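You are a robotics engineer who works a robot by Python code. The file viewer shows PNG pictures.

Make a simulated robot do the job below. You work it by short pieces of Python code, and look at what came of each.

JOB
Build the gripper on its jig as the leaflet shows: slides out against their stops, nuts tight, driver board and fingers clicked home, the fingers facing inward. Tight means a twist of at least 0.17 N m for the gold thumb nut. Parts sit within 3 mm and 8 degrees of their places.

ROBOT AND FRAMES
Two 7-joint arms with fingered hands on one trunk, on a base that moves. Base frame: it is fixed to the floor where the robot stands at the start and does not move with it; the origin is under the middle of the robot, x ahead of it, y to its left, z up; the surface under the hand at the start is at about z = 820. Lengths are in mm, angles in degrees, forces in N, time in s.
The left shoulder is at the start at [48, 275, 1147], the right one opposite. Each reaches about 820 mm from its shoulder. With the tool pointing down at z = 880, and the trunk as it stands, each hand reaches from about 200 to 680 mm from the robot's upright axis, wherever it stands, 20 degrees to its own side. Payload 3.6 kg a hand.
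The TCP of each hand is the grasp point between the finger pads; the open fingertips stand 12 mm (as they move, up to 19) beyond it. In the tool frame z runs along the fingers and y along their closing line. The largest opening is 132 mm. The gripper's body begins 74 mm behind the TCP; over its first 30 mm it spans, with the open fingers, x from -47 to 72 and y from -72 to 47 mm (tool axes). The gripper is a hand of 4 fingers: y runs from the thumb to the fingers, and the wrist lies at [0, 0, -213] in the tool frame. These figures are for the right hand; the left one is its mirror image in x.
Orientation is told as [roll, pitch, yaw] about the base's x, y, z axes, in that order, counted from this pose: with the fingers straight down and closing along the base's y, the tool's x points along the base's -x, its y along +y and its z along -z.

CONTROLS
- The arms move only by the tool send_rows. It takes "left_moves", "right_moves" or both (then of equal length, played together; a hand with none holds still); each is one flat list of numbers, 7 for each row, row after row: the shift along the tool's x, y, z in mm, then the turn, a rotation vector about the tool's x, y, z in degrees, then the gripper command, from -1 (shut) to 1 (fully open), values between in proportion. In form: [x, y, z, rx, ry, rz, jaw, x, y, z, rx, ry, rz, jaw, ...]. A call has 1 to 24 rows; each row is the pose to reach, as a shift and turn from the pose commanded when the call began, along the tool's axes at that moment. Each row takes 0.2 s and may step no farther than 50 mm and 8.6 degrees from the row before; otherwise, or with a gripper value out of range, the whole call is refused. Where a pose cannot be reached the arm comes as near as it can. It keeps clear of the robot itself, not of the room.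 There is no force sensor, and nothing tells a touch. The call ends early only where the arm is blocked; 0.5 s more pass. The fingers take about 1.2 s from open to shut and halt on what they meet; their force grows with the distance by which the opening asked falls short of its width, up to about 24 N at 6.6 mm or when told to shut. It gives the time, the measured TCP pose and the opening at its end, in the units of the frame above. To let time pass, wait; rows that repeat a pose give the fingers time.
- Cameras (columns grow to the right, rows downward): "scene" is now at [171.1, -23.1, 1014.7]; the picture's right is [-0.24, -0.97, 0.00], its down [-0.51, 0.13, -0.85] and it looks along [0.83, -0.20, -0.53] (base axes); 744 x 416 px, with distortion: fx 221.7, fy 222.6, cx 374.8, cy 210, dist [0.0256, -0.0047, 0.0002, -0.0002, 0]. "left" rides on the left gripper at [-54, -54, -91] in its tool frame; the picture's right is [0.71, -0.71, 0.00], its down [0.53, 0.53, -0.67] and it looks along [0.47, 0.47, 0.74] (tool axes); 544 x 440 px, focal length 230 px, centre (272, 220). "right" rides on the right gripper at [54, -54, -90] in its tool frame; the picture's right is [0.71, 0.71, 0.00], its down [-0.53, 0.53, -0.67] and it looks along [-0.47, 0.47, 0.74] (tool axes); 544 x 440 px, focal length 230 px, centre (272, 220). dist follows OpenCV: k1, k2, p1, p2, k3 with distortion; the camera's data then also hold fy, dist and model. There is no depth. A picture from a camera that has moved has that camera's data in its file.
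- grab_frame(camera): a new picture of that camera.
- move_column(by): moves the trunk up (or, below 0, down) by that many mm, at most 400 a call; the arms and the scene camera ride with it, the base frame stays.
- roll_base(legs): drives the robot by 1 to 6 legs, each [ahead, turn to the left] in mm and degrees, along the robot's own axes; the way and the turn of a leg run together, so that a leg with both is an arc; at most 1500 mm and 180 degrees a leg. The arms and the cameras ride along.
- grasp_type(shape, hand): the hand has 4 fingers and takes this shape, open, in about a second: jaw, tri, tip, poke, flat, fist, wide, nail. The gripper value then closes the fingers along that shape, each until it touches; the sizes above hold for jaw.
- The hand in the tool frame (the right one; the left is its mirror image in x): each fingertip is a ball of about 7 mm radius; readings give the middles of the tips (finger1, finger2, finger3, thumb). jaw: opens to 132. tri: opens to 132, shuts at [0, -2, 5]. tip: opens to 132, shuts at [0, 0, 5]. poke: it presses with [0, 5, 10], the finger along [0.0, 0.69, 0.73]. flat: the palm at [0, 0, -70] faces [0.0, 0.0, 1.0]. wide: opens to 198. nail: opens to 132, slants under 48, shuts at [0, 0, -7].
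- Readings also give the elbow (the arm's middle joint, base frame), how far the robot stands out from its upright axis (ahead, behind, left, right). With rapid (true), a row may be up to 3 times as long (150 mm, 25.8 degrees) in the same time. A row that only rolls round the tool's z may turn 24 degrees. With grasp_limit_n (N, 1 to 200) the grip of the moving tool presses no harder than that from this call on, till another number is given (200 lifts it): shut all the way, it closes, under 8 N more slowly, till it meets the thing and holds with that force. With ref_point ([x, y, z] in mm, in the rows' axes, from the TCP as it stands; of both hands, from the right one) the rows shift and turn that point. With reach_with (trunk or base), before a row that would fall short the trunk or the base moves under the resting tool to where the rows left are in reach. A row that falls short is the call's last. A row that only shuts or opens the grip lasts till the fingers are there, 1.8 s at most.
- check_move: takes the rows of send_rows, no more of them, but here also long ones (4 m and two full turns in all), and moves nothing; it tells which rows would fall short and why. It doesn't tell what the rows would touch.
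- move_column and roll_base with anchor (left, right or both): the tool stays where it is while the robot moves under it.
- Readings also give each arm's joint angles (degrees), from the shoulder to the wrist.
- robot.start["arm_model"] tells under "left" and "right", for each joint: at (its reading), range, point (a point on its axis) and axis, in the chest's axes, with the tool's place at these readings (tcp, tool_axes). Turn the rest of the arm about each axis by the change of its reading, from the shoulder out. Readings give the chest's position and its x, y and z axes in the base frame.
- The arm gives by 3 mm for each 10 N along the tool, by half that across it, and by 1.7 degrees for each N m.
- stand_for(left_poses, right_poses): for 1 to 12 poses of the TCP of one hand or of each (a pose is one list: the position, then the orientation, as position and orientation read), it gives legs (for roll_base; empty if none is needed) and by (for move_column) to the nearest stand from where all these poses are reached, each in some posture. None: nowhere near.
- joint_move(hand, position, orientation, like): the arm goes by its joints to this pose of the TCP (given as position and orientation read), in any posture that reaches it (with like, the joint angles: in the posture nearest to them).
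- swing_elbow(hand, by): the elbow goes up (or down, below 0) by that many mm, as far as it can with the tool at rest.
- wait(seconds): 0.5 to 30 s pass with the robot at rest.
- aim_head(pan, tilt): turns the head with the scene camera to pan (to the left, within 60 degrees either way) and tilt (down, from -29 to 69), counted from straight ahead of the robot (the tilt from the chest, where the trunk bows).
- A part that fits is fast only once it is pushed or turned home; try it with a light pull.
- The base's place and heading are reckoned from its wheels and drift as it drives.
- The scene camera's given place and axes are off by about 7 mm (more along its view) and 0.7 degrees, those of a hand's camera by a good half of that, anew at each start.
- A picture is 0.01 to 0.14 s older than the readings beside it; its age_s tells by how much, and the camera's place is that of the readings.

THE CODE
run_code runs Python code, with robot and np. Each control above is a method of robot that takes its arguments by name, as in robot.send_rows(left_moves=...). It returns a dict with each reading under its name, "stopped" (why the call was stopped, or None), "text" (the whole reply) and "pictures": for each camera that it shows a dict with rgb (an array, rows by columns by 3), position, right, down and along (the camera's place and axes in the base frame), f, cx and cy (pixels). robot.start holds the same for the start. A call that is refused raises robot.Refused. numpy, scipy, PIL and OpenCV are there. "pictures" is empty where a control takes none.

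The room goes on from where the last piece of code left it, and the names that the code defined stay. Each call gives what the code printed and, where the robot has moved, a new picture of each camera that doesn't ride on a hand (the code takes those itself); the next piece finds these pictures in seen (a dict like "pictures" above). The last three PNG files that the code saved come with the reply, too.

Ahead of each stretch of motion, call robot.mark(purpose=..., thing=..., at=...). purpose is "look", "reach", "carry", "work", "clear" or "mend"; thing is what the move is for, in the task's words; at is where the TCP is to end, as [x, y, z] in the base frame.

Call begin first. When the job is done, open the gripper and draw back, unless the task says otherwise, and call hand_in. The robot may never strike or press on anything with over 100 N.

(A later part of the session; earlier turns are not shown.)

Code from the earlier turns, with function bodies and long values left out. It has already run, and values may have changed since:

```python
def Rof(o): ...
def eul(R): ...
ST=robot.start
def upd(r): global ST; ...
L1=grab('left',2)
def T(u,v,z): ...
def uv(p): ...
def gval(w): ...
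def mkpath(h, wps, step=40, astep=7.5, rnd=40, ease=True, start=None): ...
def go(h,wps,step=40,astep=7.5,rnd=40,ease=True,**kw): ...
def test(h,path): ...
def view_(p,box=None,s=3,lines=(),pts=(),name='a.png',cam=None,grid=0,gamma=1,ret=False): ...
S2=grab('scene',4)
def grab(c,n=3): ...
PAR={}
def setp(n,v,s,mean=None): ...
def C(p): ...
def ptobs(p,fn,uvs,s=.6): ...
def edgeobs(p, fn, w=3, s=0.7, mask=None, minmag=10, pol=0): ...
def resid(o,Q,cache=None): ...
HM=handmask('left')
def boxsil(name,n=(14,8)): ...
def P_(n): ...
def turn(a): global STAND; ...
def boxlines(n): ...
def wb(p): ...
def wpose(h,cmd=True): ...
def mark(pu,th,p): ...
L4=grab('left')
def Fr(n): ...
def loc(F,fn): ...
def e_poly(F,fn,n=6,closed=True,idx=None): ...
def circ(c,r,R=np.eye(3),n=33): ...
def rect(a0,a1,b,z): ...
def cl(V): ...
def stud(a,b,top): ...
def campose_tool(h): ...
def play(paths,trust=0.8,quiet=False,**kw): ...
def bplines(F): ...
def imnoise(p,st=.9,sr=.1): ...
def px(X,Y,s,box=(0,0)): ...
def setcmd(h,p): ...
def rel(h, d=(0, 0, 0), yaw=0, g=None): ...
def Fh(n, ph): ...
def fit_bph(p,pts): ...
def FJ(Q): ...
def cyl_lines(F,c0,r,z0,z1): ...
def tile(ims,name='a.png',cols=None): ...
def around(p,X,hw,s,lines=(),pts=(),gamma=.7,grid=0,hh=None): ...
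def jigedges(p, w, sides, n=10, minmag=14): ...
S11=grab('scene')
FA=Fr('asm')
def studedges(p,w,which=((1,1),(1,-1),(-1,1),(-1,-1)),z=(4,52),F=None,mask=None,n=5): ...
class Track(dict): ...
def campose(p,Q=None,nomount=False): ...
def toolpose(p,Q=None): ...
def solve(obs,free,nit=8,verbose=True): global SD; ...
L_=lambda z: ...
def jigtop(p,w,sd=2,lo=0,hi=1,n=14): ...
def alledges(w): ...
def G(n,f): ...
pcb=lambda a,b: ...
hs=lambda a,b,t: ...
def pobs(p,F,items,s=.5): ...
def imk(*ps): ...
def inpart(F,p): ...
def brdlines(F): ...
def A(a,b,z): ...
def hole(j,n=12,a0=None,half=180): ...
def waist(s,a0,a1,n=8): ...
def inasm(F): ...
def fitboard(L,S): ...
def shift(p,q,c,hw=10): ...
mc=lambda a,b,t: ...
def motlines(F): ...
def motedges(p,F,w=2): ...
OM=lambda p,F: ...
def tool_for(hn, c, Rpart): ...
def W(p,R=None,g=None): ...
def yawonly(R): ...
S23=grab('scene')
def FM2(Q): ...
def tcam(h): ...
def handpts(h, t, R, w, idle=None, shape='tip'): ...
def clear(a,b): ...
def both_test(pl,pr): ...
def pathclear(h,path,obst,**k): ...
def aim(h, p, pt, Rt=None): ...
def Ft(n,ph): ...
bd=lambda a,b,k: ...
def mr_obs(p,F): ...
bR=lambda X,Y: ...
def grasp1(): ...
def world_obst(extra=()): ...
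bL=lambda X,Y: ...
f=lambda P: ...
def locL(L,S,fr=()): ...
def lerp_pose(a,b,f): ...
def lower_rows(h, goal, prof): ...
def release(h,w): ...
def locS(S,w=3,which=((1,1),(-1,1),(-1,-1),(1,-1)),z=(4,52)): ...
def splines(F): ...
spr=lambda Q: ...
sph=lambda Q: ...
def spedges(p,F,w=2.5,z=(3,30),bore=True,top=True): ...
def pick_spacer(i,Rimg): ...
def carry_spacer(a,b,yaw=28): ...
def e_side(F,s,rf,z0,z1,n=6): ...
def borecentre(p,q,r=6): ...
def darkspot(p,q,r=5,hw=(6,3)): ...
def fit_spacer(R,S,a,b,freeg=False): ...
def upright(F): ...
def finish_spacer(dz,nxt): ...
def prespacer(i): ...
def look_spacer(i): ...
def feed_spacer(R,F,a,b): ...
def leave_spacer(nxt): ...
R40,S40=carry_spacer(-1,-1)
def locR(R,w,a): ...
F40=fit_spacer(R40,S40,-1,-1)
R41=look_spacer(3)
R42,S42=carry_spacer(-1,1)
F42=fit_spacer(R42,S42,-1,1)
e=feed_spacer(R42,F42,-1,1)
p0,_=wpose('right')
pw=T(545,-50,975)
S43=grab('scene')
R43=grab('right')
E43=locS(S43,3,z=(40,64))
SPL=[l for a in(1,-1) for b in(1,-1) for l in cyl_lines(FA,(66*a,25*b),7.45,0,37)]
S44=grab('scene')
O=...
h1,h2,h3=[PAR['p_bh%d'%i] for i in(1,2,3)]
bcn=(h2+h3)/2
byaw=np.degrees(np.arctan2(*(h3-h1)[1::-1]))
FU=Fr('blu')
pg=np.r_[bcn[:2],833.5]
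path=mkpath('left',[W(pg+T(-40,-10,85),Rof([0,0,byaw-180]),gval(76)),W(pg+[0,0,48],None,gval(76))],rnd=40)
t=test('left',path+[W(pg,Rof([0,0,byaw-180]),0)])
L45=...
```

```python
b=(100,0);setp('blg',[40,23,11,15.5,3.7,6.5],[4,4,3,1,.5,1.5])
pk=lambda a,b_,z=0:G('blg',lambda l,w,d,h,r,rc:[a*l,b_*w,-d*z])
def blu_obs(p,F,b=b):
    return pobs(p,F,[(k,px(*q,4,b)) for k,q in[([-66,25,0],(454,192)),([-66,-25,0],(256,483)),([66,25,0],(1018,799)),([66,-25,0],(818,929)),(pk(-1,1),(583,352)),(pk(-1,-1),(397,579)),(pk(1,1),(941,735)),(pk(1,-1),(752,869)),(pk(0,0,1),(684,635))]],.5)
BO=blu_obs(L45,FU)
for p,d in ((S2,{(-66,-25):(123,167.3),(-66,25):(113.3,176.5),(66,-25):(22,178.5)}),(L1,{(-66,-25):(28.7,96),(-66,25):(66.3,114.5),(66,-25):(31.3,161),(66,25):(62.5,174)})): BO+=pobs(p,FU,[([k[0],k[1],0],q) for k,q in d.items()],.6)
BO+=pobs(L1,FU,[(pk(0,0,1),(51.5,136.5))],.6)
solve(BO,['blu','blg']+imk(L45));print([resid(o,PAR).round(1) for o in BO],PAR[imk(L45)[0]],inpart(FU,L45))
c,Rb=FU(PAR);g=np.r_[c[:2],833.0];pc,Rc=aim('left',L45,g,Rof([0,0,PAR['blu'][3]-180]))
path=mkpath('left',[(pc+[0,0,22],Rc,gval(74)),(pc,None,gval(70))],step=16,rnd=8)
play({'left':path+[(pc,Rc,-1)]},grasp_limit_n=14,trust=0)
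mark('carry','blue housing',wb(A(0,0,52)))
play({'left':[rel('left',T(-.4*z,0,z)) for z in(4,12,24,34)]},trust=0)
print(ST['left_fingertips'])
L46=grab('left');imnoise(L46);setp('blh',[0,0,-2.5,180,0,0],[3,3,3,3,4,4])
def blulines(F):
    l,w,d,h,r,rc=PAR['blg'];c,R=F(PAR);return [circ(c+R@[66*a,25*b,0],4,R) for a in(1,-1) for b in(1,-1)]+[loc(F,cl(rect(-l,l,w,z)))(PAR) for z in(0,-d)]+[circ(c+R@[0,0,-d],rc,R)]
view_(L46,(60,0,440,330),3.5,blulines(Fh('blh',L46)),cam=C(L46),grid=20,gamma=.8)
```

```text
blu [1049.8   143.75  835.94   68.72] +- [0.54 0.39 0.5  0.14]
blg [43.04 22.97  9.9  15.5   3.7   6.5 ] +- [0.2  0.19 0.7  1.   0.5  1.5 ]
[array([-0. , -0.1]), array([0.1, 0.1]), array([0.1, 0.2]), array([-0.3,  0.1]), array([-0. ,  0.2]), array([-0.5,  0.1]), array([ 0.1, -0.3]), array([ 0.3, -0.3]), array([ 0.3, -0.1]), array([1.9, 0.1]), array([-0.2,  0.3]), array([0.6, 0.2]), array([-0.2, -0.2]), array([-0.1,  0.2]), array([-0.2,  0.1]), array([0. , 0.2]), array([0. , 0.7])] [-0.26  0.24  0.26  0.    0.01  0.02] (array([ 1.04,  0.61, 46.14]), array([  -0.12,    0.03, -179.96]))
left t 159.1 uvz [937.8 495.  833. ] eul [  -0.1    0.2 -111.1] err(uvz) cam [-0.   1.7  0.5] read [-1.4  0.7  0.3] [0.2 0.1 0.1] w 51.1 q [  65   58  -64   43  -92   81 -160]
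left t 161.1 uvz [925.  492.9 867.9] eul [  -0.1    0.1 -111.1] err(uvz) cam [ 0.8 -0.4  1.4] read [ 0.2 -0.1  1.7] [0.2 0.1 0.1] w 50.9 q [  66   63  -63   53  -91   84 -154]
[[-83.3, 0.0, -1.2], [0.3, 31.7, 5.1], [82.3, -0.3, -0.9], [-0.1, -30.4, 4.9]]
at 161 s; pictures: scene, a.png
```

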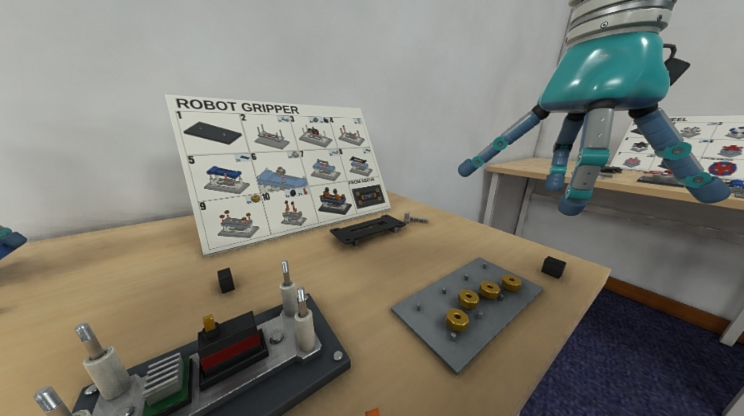

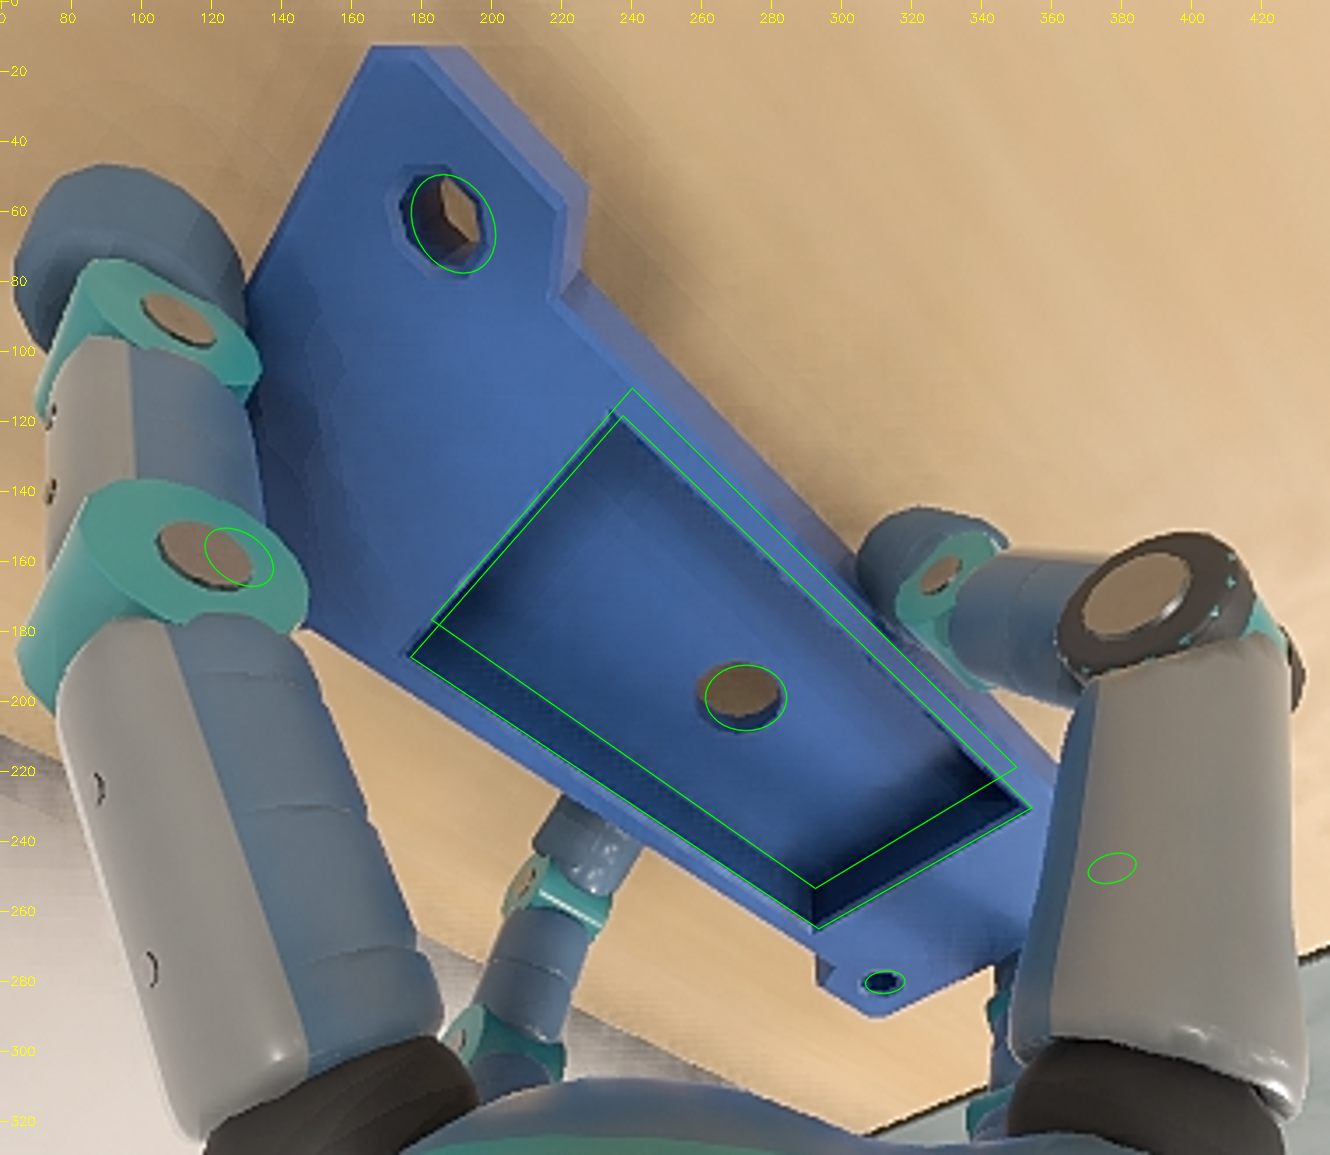

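```python
b=(60,0)
def blh_obs(p,F): return pobs(p,F,[(k,px(*q,3.5,(60,0))) for k,q in[([-66,25,0],(441,220)),([66,-25,0],(881,983)),(pk(-1,1),(614,411)),(pk(-1,-1),(406,656)),(pk(1,1),(1028,806)),(pk(1,-1),(815,928)),(pk(0,0,1),(738,695))]],.6)
solve(blh_obs(L46,Fh('blh',L46)),['blh'])
pt,Rt=tool_for('blh',A(0,0,89),FA(PAR)[1]);print(uv(pt),eul(Rt))
p0,_=wpose('left')
path=mkpath('left',[W(p0+T(-90,-40,62)),W(pt+T(70,60,16),Rt),W(pt+[0,0,14]),W(pt)],step=34,rnd=40)
t=test('left',path);print(t,len(path))
if 'every' in t:
    mark('carry','blue housing',wb(pt-[0,0,36]));play({'left':path})
    upd(robot.aim_head(pan=10,tilt=22))
    L47=grab('left');S47=grab('scene');R47=grab('right')
    for p in(L47,S47,R47): imnoise(p)
    F47=Fh('blh',L47)
    view_(L47,(60,0,440,330),3,blulines(F47)+bplines(FA)+boxlines('jig'),cam=C(L47),grid=20,gamma=.8)
    view_(S47,(110,190,420,416),5,blulines(F47)+bplines(FA),cam=C(S47),grid=20,name='b.png',gamma=.8)
```

```text
blh [ -0.94   0.3   -2.63 180.18   0.08   0.23] +- [0.12 0.19 0.37 0.18 0.55 0.41]
[552.18 185.36 926.07] [  -0.08   -0.23 -110.29]
every row is in reach 17
left t 164.8 uvz [552.3 185.  927. ] eul [  -0.1   -0.1 -110.5] err(uvz) cam [ 0.1 -0.4  1. ] read [ 0.2 -1.3  1. ] [ 0.1 -0.  -0.3] w 50.9 q [ 80  39 -67 120 -93  94 -59]
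at 166 s; pictures: scene, a.png, b.png
```

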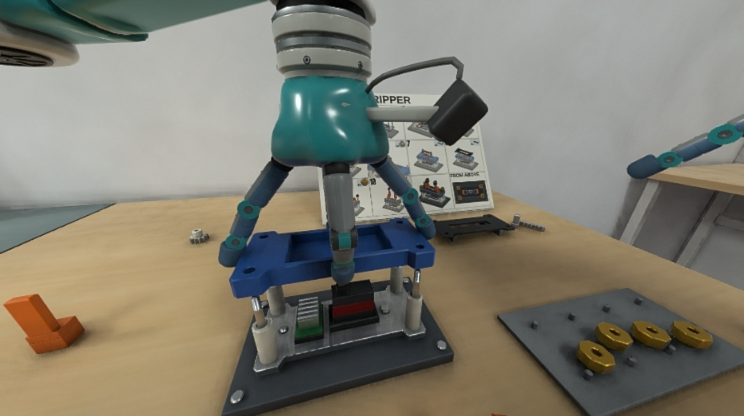

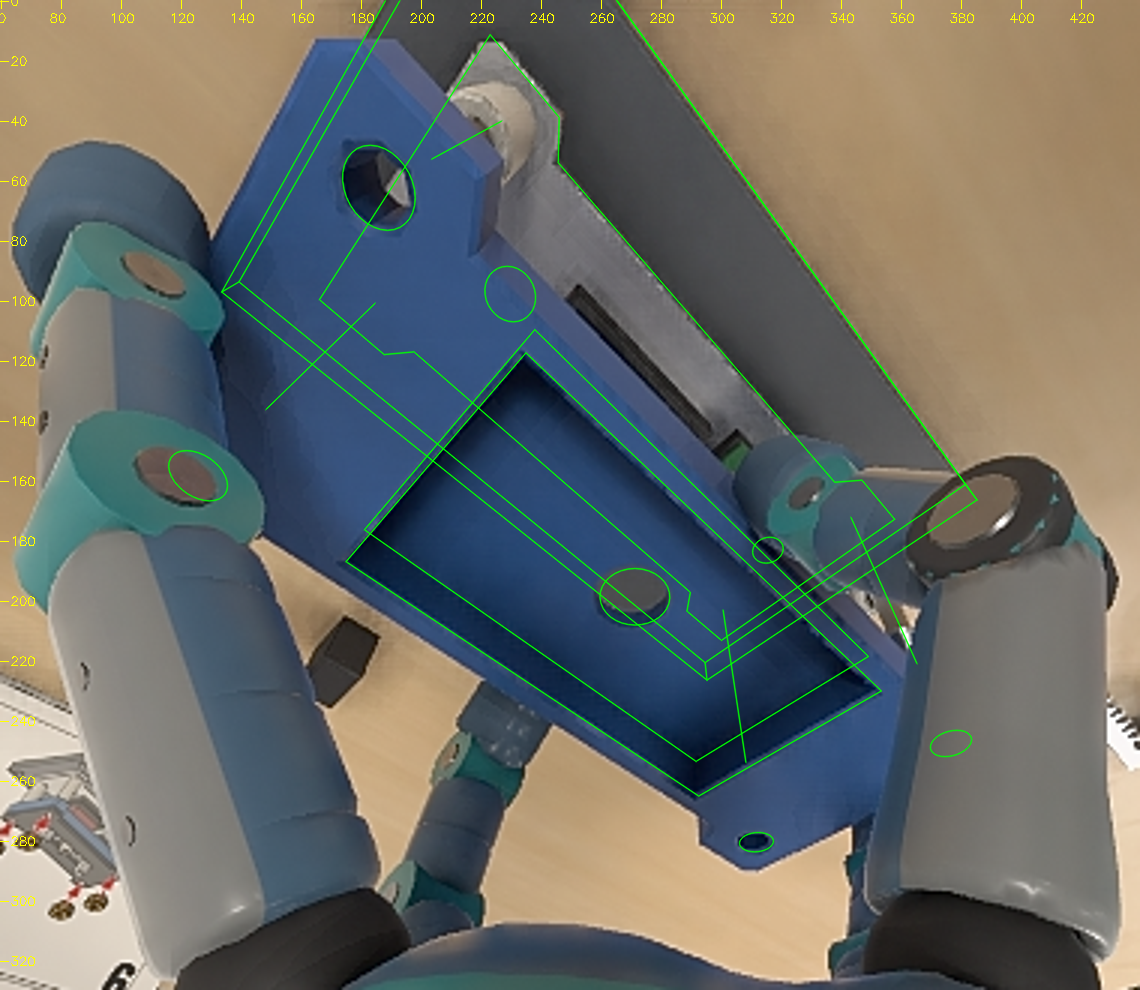

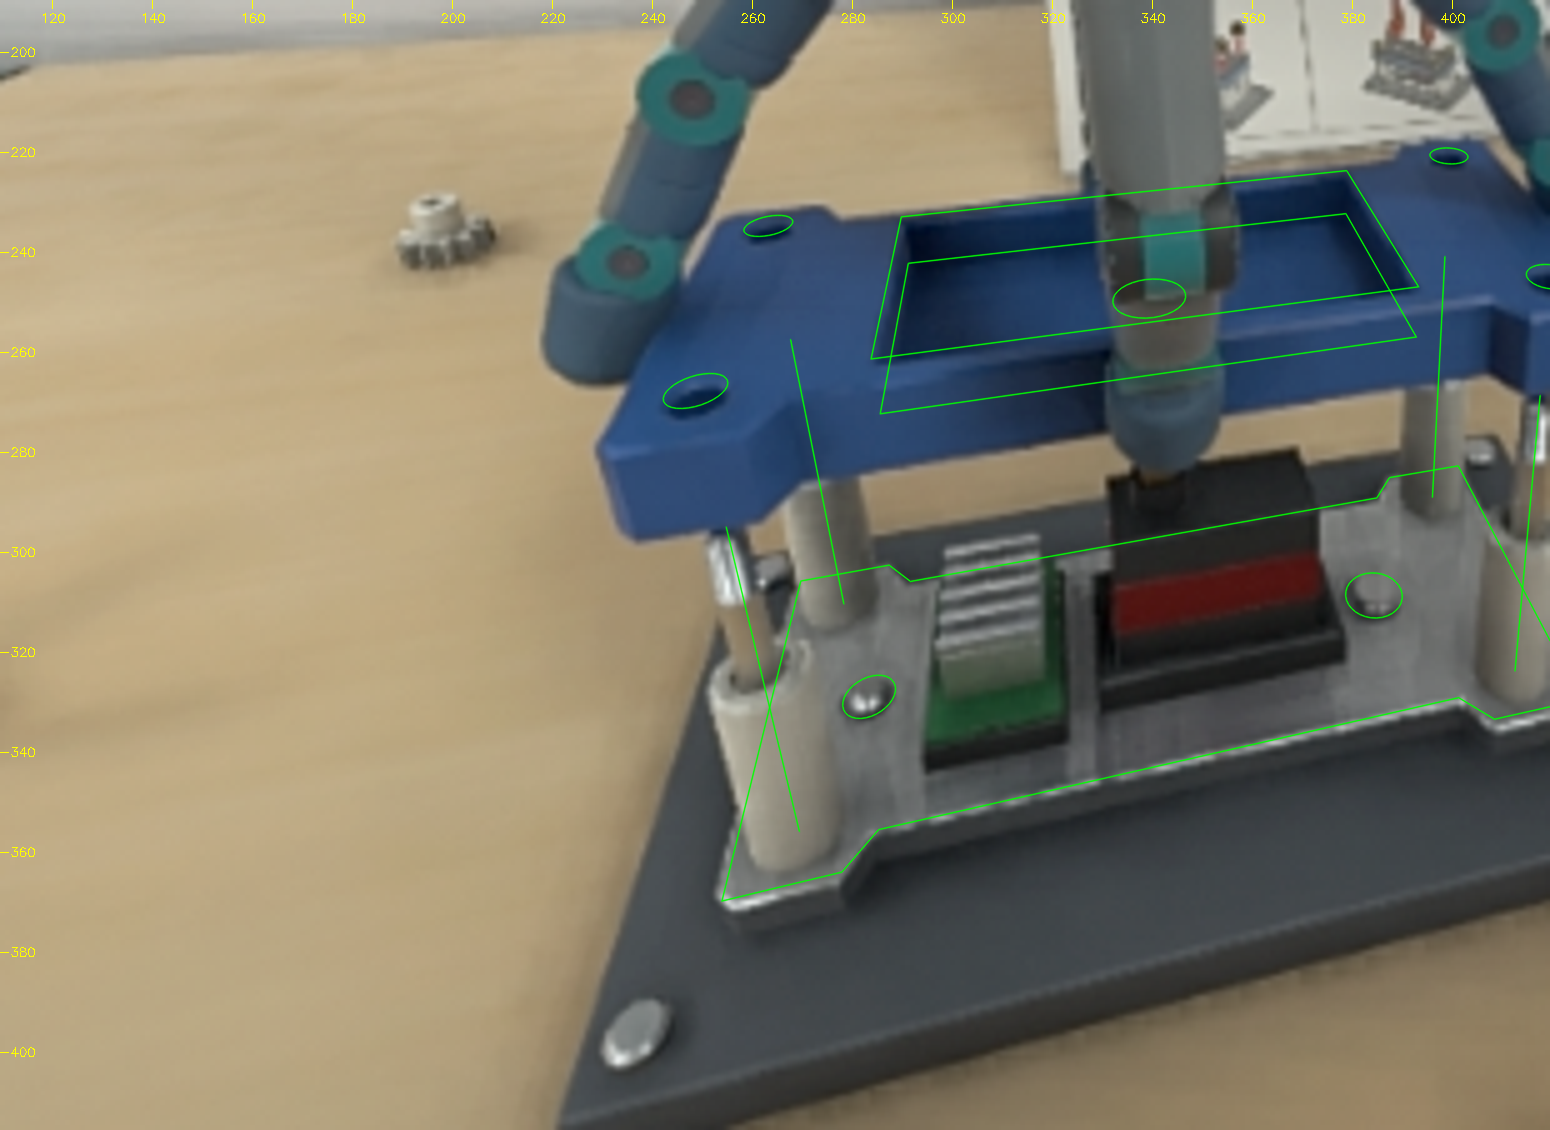

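```python
b=(110,190)
O=pobs(S47,F47,[(k,px(*q,5,b)) for k,q in[([66,25,0],(697,394)),([66,-25,0],(769,228)),([-66,-25,0],(1447,157)),(pk(1,-1),(900,218)),(pk(-1,-1),(1346,171))]],.6)
O+=pobs(L47,F47,[(k,px(*q,3,(60,0))) for k,q in[([-66,25,0],(377,188)),([66,-25,0],(755,842)),(pk(-1,-1),(346,561)),(pk(1,1),(881,690)),(pk(1,-1),(698,795))]],.6)
O+=[ptobs(S47,P_('sFL'),[px(637,1032,5,b)],1.)]
for w in(3,2):
    E=studedges(S47,w,((1,1),(-1,1)),z=(41,62),n=7)+jigedges(S47,w,[(1,.4,.9),(2,0.1,1),(3,0,.5)])+jigedges(L47,w,[(2,.3,.75)])+[edgeobs(L47,waist(1,-50,10),w),edgeobs(L47,e_poly(FA,[[-76,14,0],[-76,30,0]],4,False),w),edgeobs(S47,waist(1,-50,50),w)]
    E+=[edgeobs(R47,boxsil('tray'),w,mask=HM,minmag=14)]
    solve(O+E,['blh','asm']+imk(L47,S47),verbose=w==2)
print(inasm(F47),PAR[imk(L47)[0]],PAR[imk(S47)[0]],[resid(o,PAR).round(1) for o in O])
tile([around(R47,A(0,0,70),40,8,blulines(F47)+bplines(FA))])
```

```text
blh [ -1.09   0.29  -2.73 180.17   0.15   0.13] +- [0.14 0.19 0.34 0.18 0.47 0.31]
asm [581.9  -15.56 839.16  70.05] +- [0.19 0.21 0.26 0.29]
(array([-0.21, -0.59, 91.12]), array([-0.01, -0.12,  0.  ])) [-0.25  0.11  0.29  0.04  0.01 -0.01] [-0.15 -0.1   0.58 -0.04 -0.05 -0.02] [array([-0.6, -0. ]), array([-0.4,  0. ]), array([0.2, 0.1]), array([0. , 0.2]), array([-0. ,  0.3]), array([ 0. , -0.1]), array([ 0.2, -0.1]), array([-0.6,  0.1]), array([-0.2, -0. ]), array([-0.1,  0.1]), array([0.2, 0.3])]
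at 166 s; pictures: a.png
```

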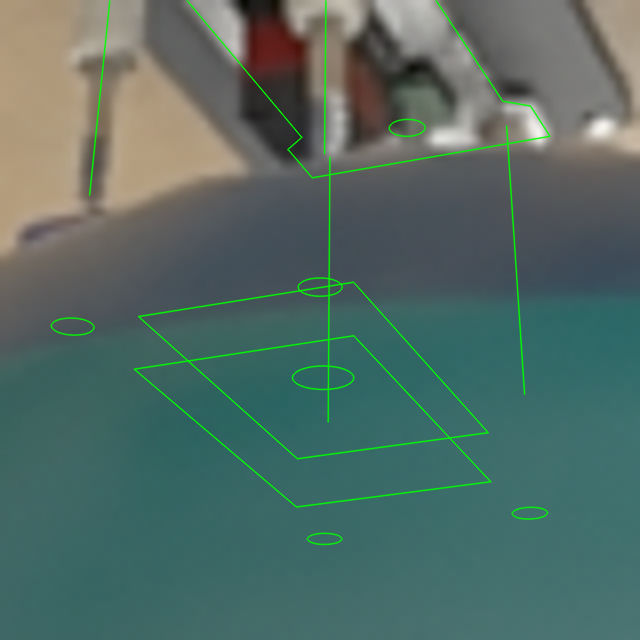

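```python
goal=aim('left',L47,*tool_for('blh',A(0,0,82.2),FA(PAR)[1]))
play({'left':lower_rows('left',goal,((.8,6),(1,3),(1,.5),(1,-2),(1,-5),(1,-8)))},trust=0)
L48=grab('left');S48=grab('scene');imnoise(L48);imnoise(S48)
tile([view_(L48,(150,20,250,120),5,blulines(Fh('blh',L48)),cam=C(L48),ret=True,gamma=.7),view_(S48,(210,215,460,340),4,ret=True,gamma=.8)])
```

```text
left t 168.1 uvz [551.5 185.8 910.2] eul [  -0.2   -0.1 -110.1] err(uvz) cam [-0.2  0.4  0.8] read [-2.  1.  1.] [ 0.2 -0.   0.3] w 50.9 q [ 78  38 -69 120 -95  93 -59]
at 168 s; pictures: scene, a.png
```

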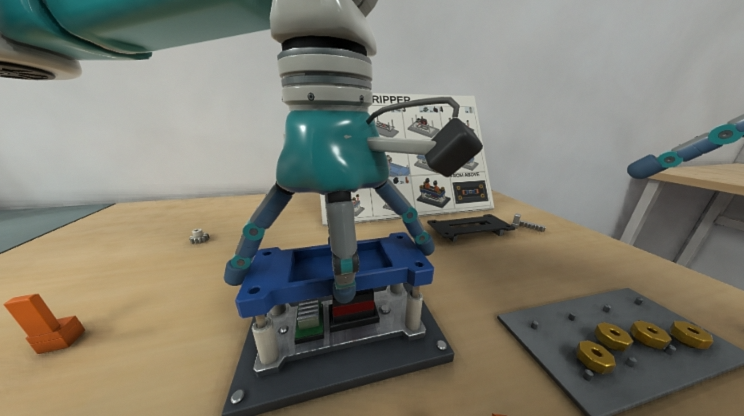

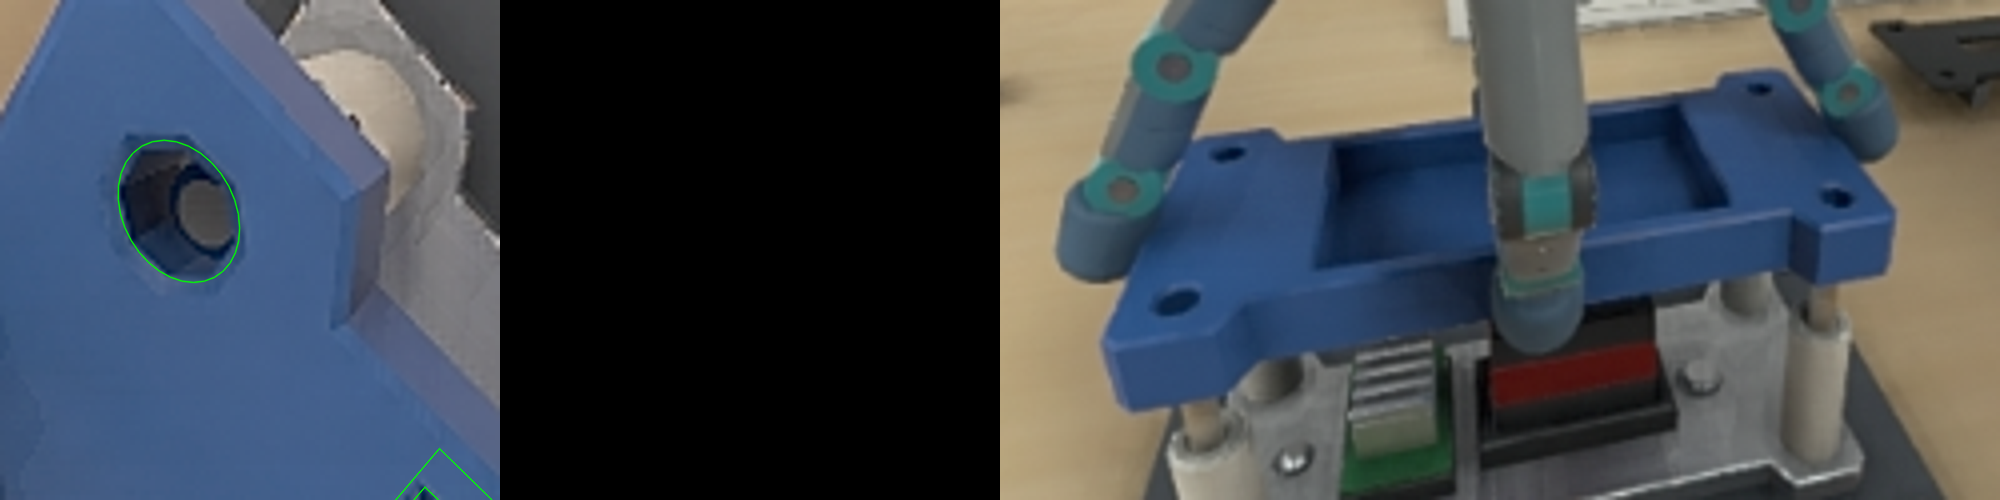

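```python
play({'left':[rel('left',[0,0,-z]) for z in(4,10,15,19,22,23.5)]},trust=0)
L49=grab('left');S49=grab('scene');imnoise(L49);imnoise(S49);F49=Fh('blh',L49)
for w in(3,2):
    E=jigedges(S49,w,[(1,.5,.9),(2,0.1,1),(3,0,.4)])+[edgeobs(S49,waist(1,-50,50),w)]+studedges(S49,w,((1,1),(-1,1),(1,-1),(-1,-1)),z=(55,64),n=4)+jigedges(L49,w,[(2,.3,.75)])
    solve(E,imk(S49,L49))
print(inasm(F49))
tile([view_(L49,(150,20,330,240),3,blulines(F49),cam=C(L49),ret=True,gamma=.7),view_(S49,(210,225,460,380),4,blulines(F49)+SPL,cam=C(S49),ret=True,gamma=.8)])
```

```text
STOPPED stopped in row 6 (left hand): the arm was blocked; the commanded pose is now the measured one
['stopped in row 6 (left hand): the arm was blocked; the commanded pose is now the measured one']
left t 170.0 uvz [552.  183.5 893.1] eul [   0.    -0.4 -110.3] err(uvz) cam [0.7 1.1 0.6] read [0. 0. 0.] [-0.   0.1 -0.1] w 50.9 q [ 77  37 -70 120 -98  92 -60]
(array([-2.13, -0.33, 56.68]), array([-0.2 ,  0.24, -0.19]))
at 171 s; pictures: scene, a.png
```

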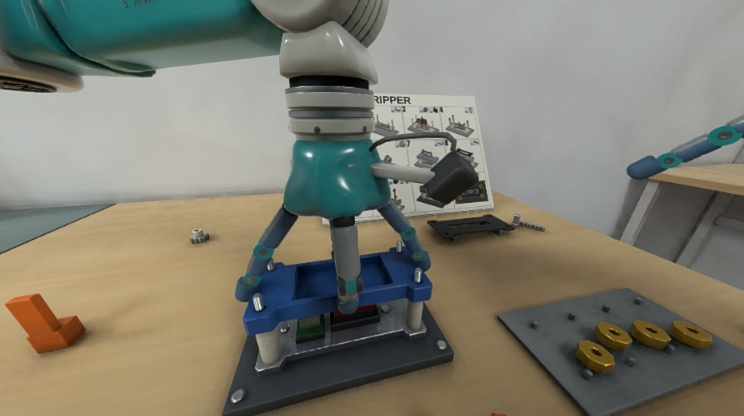

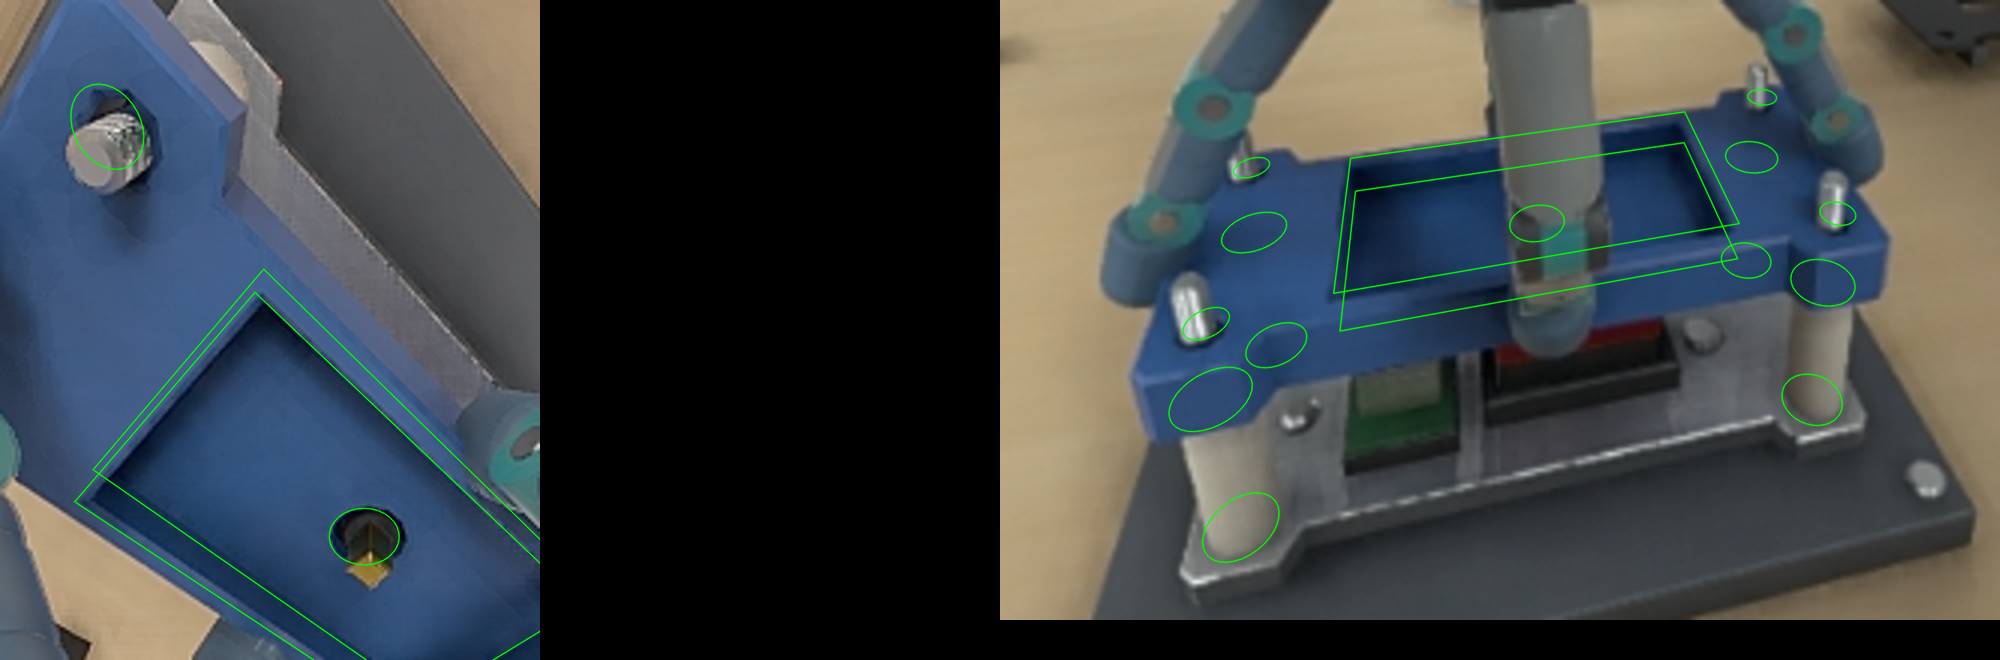

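```python
p0,_=wpose('left');release('left',74)
mark('clear','blue housing',wb(p0+[0,0,55]))
go('left',[W(p0+[0,0,55])],step=20)
L50=grab('left');S50=grab('scene');imnoise(L50);imnoise(S50)
setp('hou',np.r_[A(0,0,54),PAR['asm'][3],0,0],[2,2,3,2,3,3]);FH=Fr('hou')
view_(L50,(110,0,420,290),4,blulines(FH)+bplines(FA),cam=C(L50),gamma=.7,grid=10)
view_(S50,(220,240,460,385),6,blulines(FH),cam=C(S50),gamma=.8,name='b.png',grid=10)
```

```text
opened to 73.8 t 172.5
left t 173.7 uvz [553.5 184.5 944.9] eul [   0.    -0.4 -110.3] err(uvz) cam [ 2.1  2.1 -2.6] read [ 0.6  1.6 -2.6] [-0.   0.1 -0.1] w 73.8 q [ 82  39 -65 120 -90  95 -59]
at 174 s; pictures: scene, a.png, b.png
```

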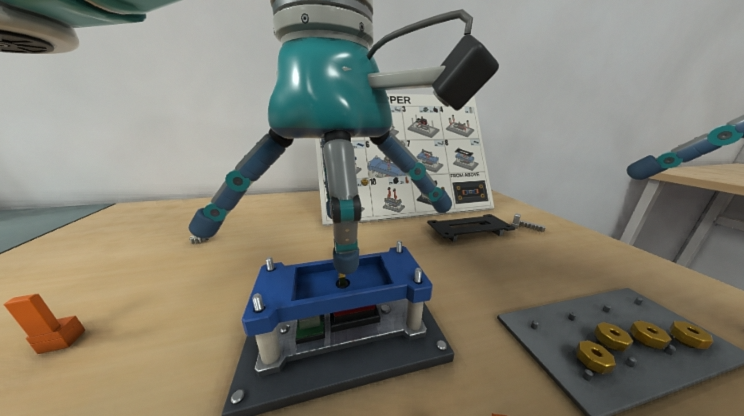

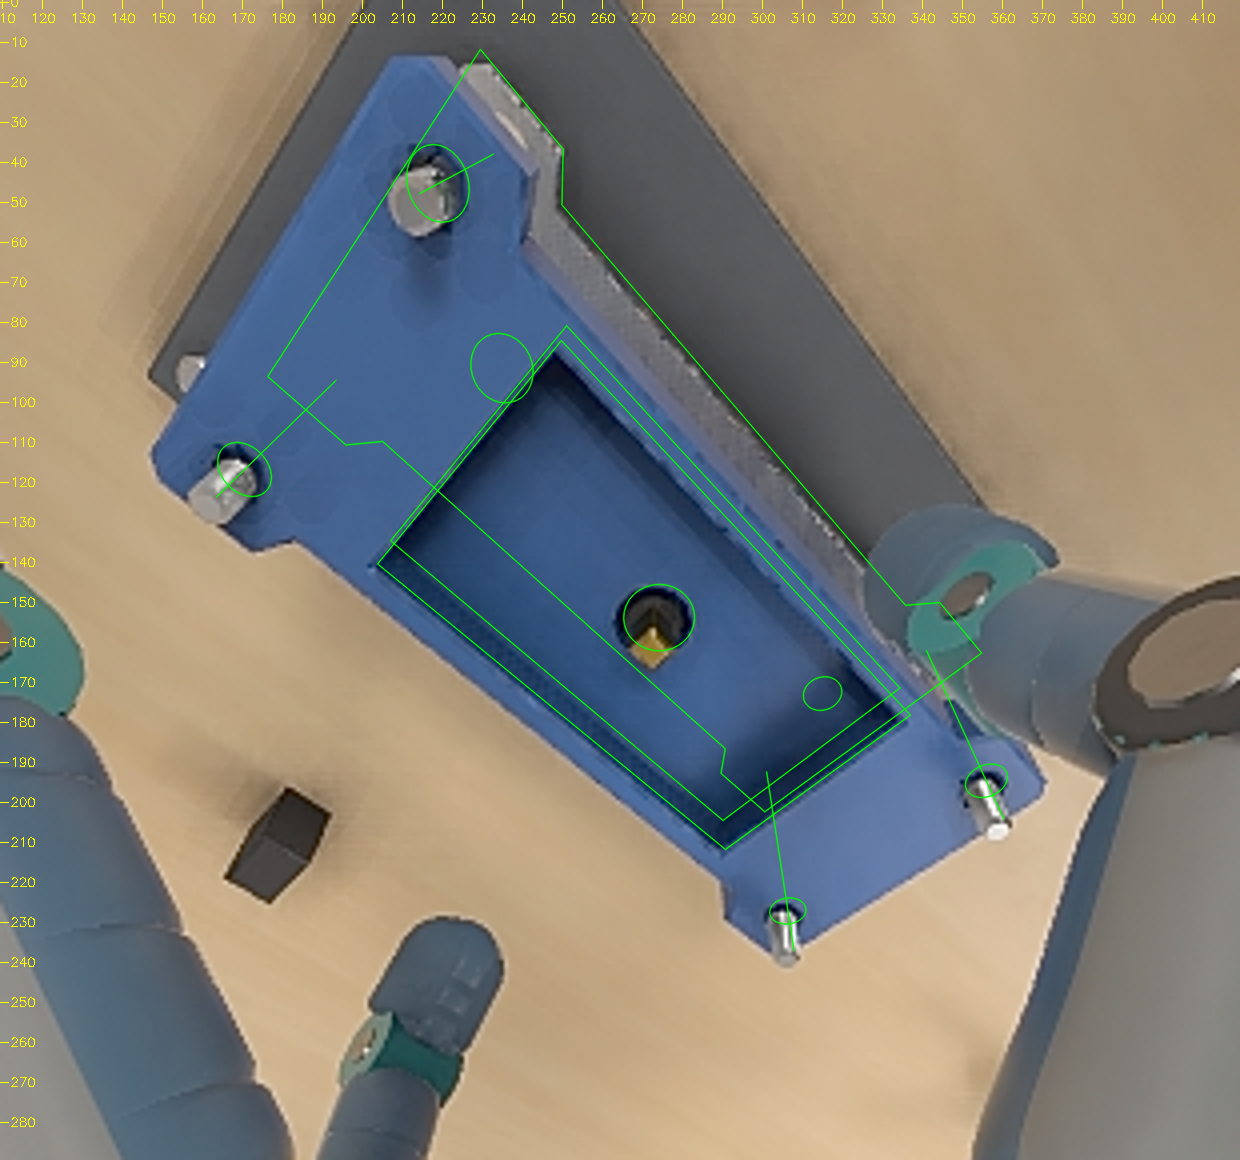

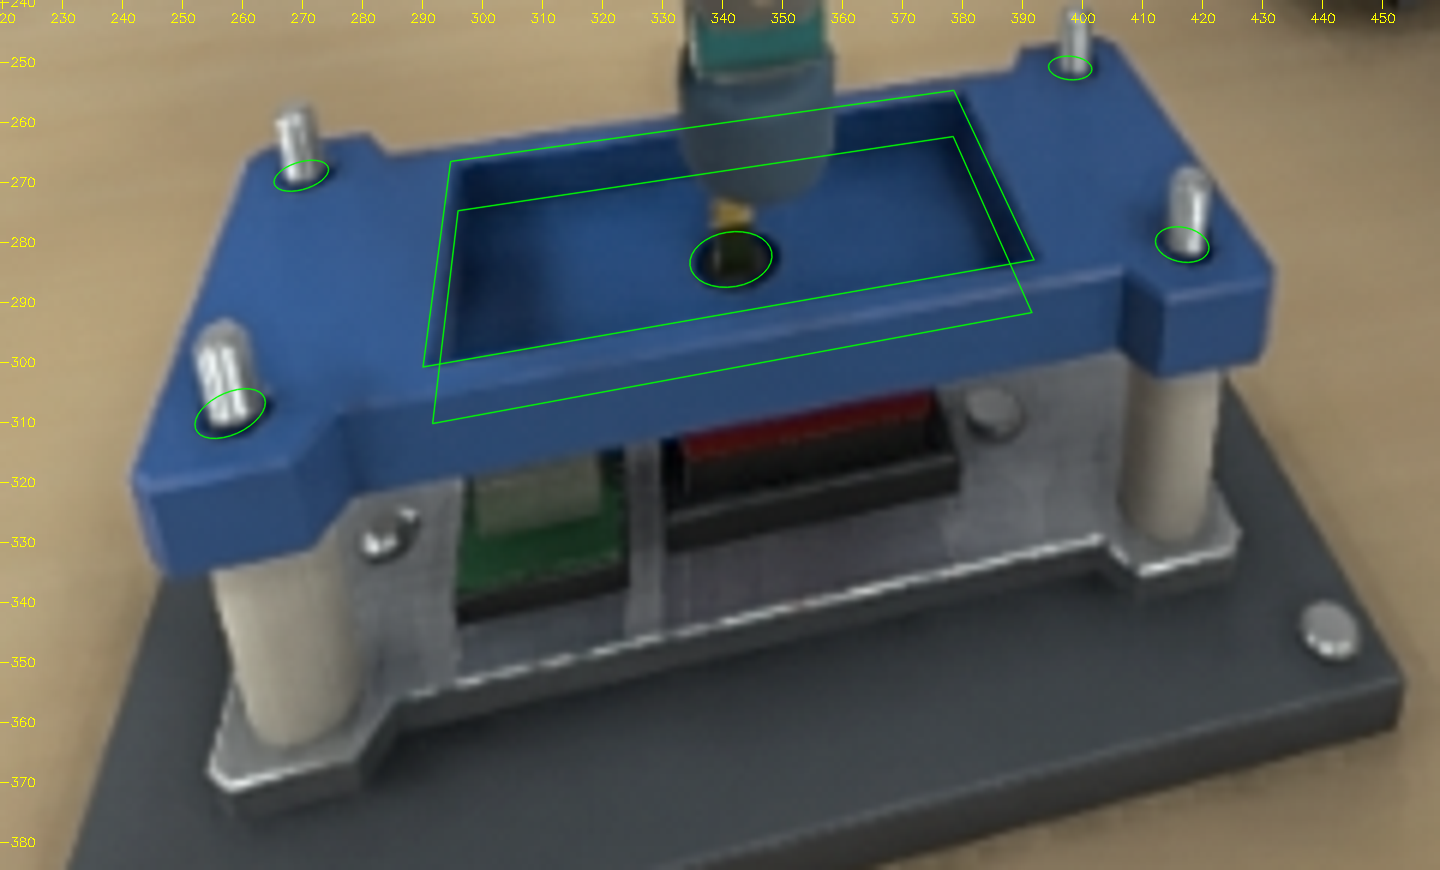

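```python
view_(L50,None,2,name='a.png',gamma=.8)
view_(S50,None,2,name='b.png',gamma=.8,grid=50)
X=T(810,425,835)
ims=[]
for p in (L4,S50,S47,S11,S2,S23):
    try: ims.append(around(p,X,30,7,pts=[X],gamma=.7,grid=10))
    except Exception as e: print(e)
tile(ims,'c.png',3)
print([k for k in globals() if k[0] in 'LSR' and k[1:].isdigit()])
```

```text
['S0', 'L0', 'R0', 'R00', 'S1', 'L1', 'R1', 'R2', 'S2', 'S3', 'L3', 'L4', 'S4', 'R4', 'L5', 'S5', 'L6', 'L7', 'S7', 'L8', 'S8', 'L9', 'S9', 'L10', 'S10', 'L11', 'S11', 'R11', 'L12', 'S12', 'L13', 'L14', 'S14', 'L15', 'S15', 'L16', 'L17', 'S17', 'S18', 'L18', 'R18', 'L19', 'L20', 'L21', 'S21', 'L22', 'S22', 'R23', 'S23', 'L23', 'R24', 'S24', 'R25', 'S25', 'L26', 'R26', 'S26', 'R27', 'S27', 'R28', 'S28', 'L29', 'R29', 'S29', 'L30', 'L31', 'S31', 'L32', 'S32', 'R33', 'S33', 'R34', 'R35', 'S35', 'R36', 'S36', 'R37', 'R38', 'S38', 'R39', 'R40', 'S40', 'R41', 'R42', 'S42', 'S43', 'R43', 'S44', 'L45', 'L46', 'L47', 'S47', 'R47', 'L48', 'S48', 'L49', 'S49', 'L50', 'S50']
at 174 s; pictures: a.png, b.png, c.png
```

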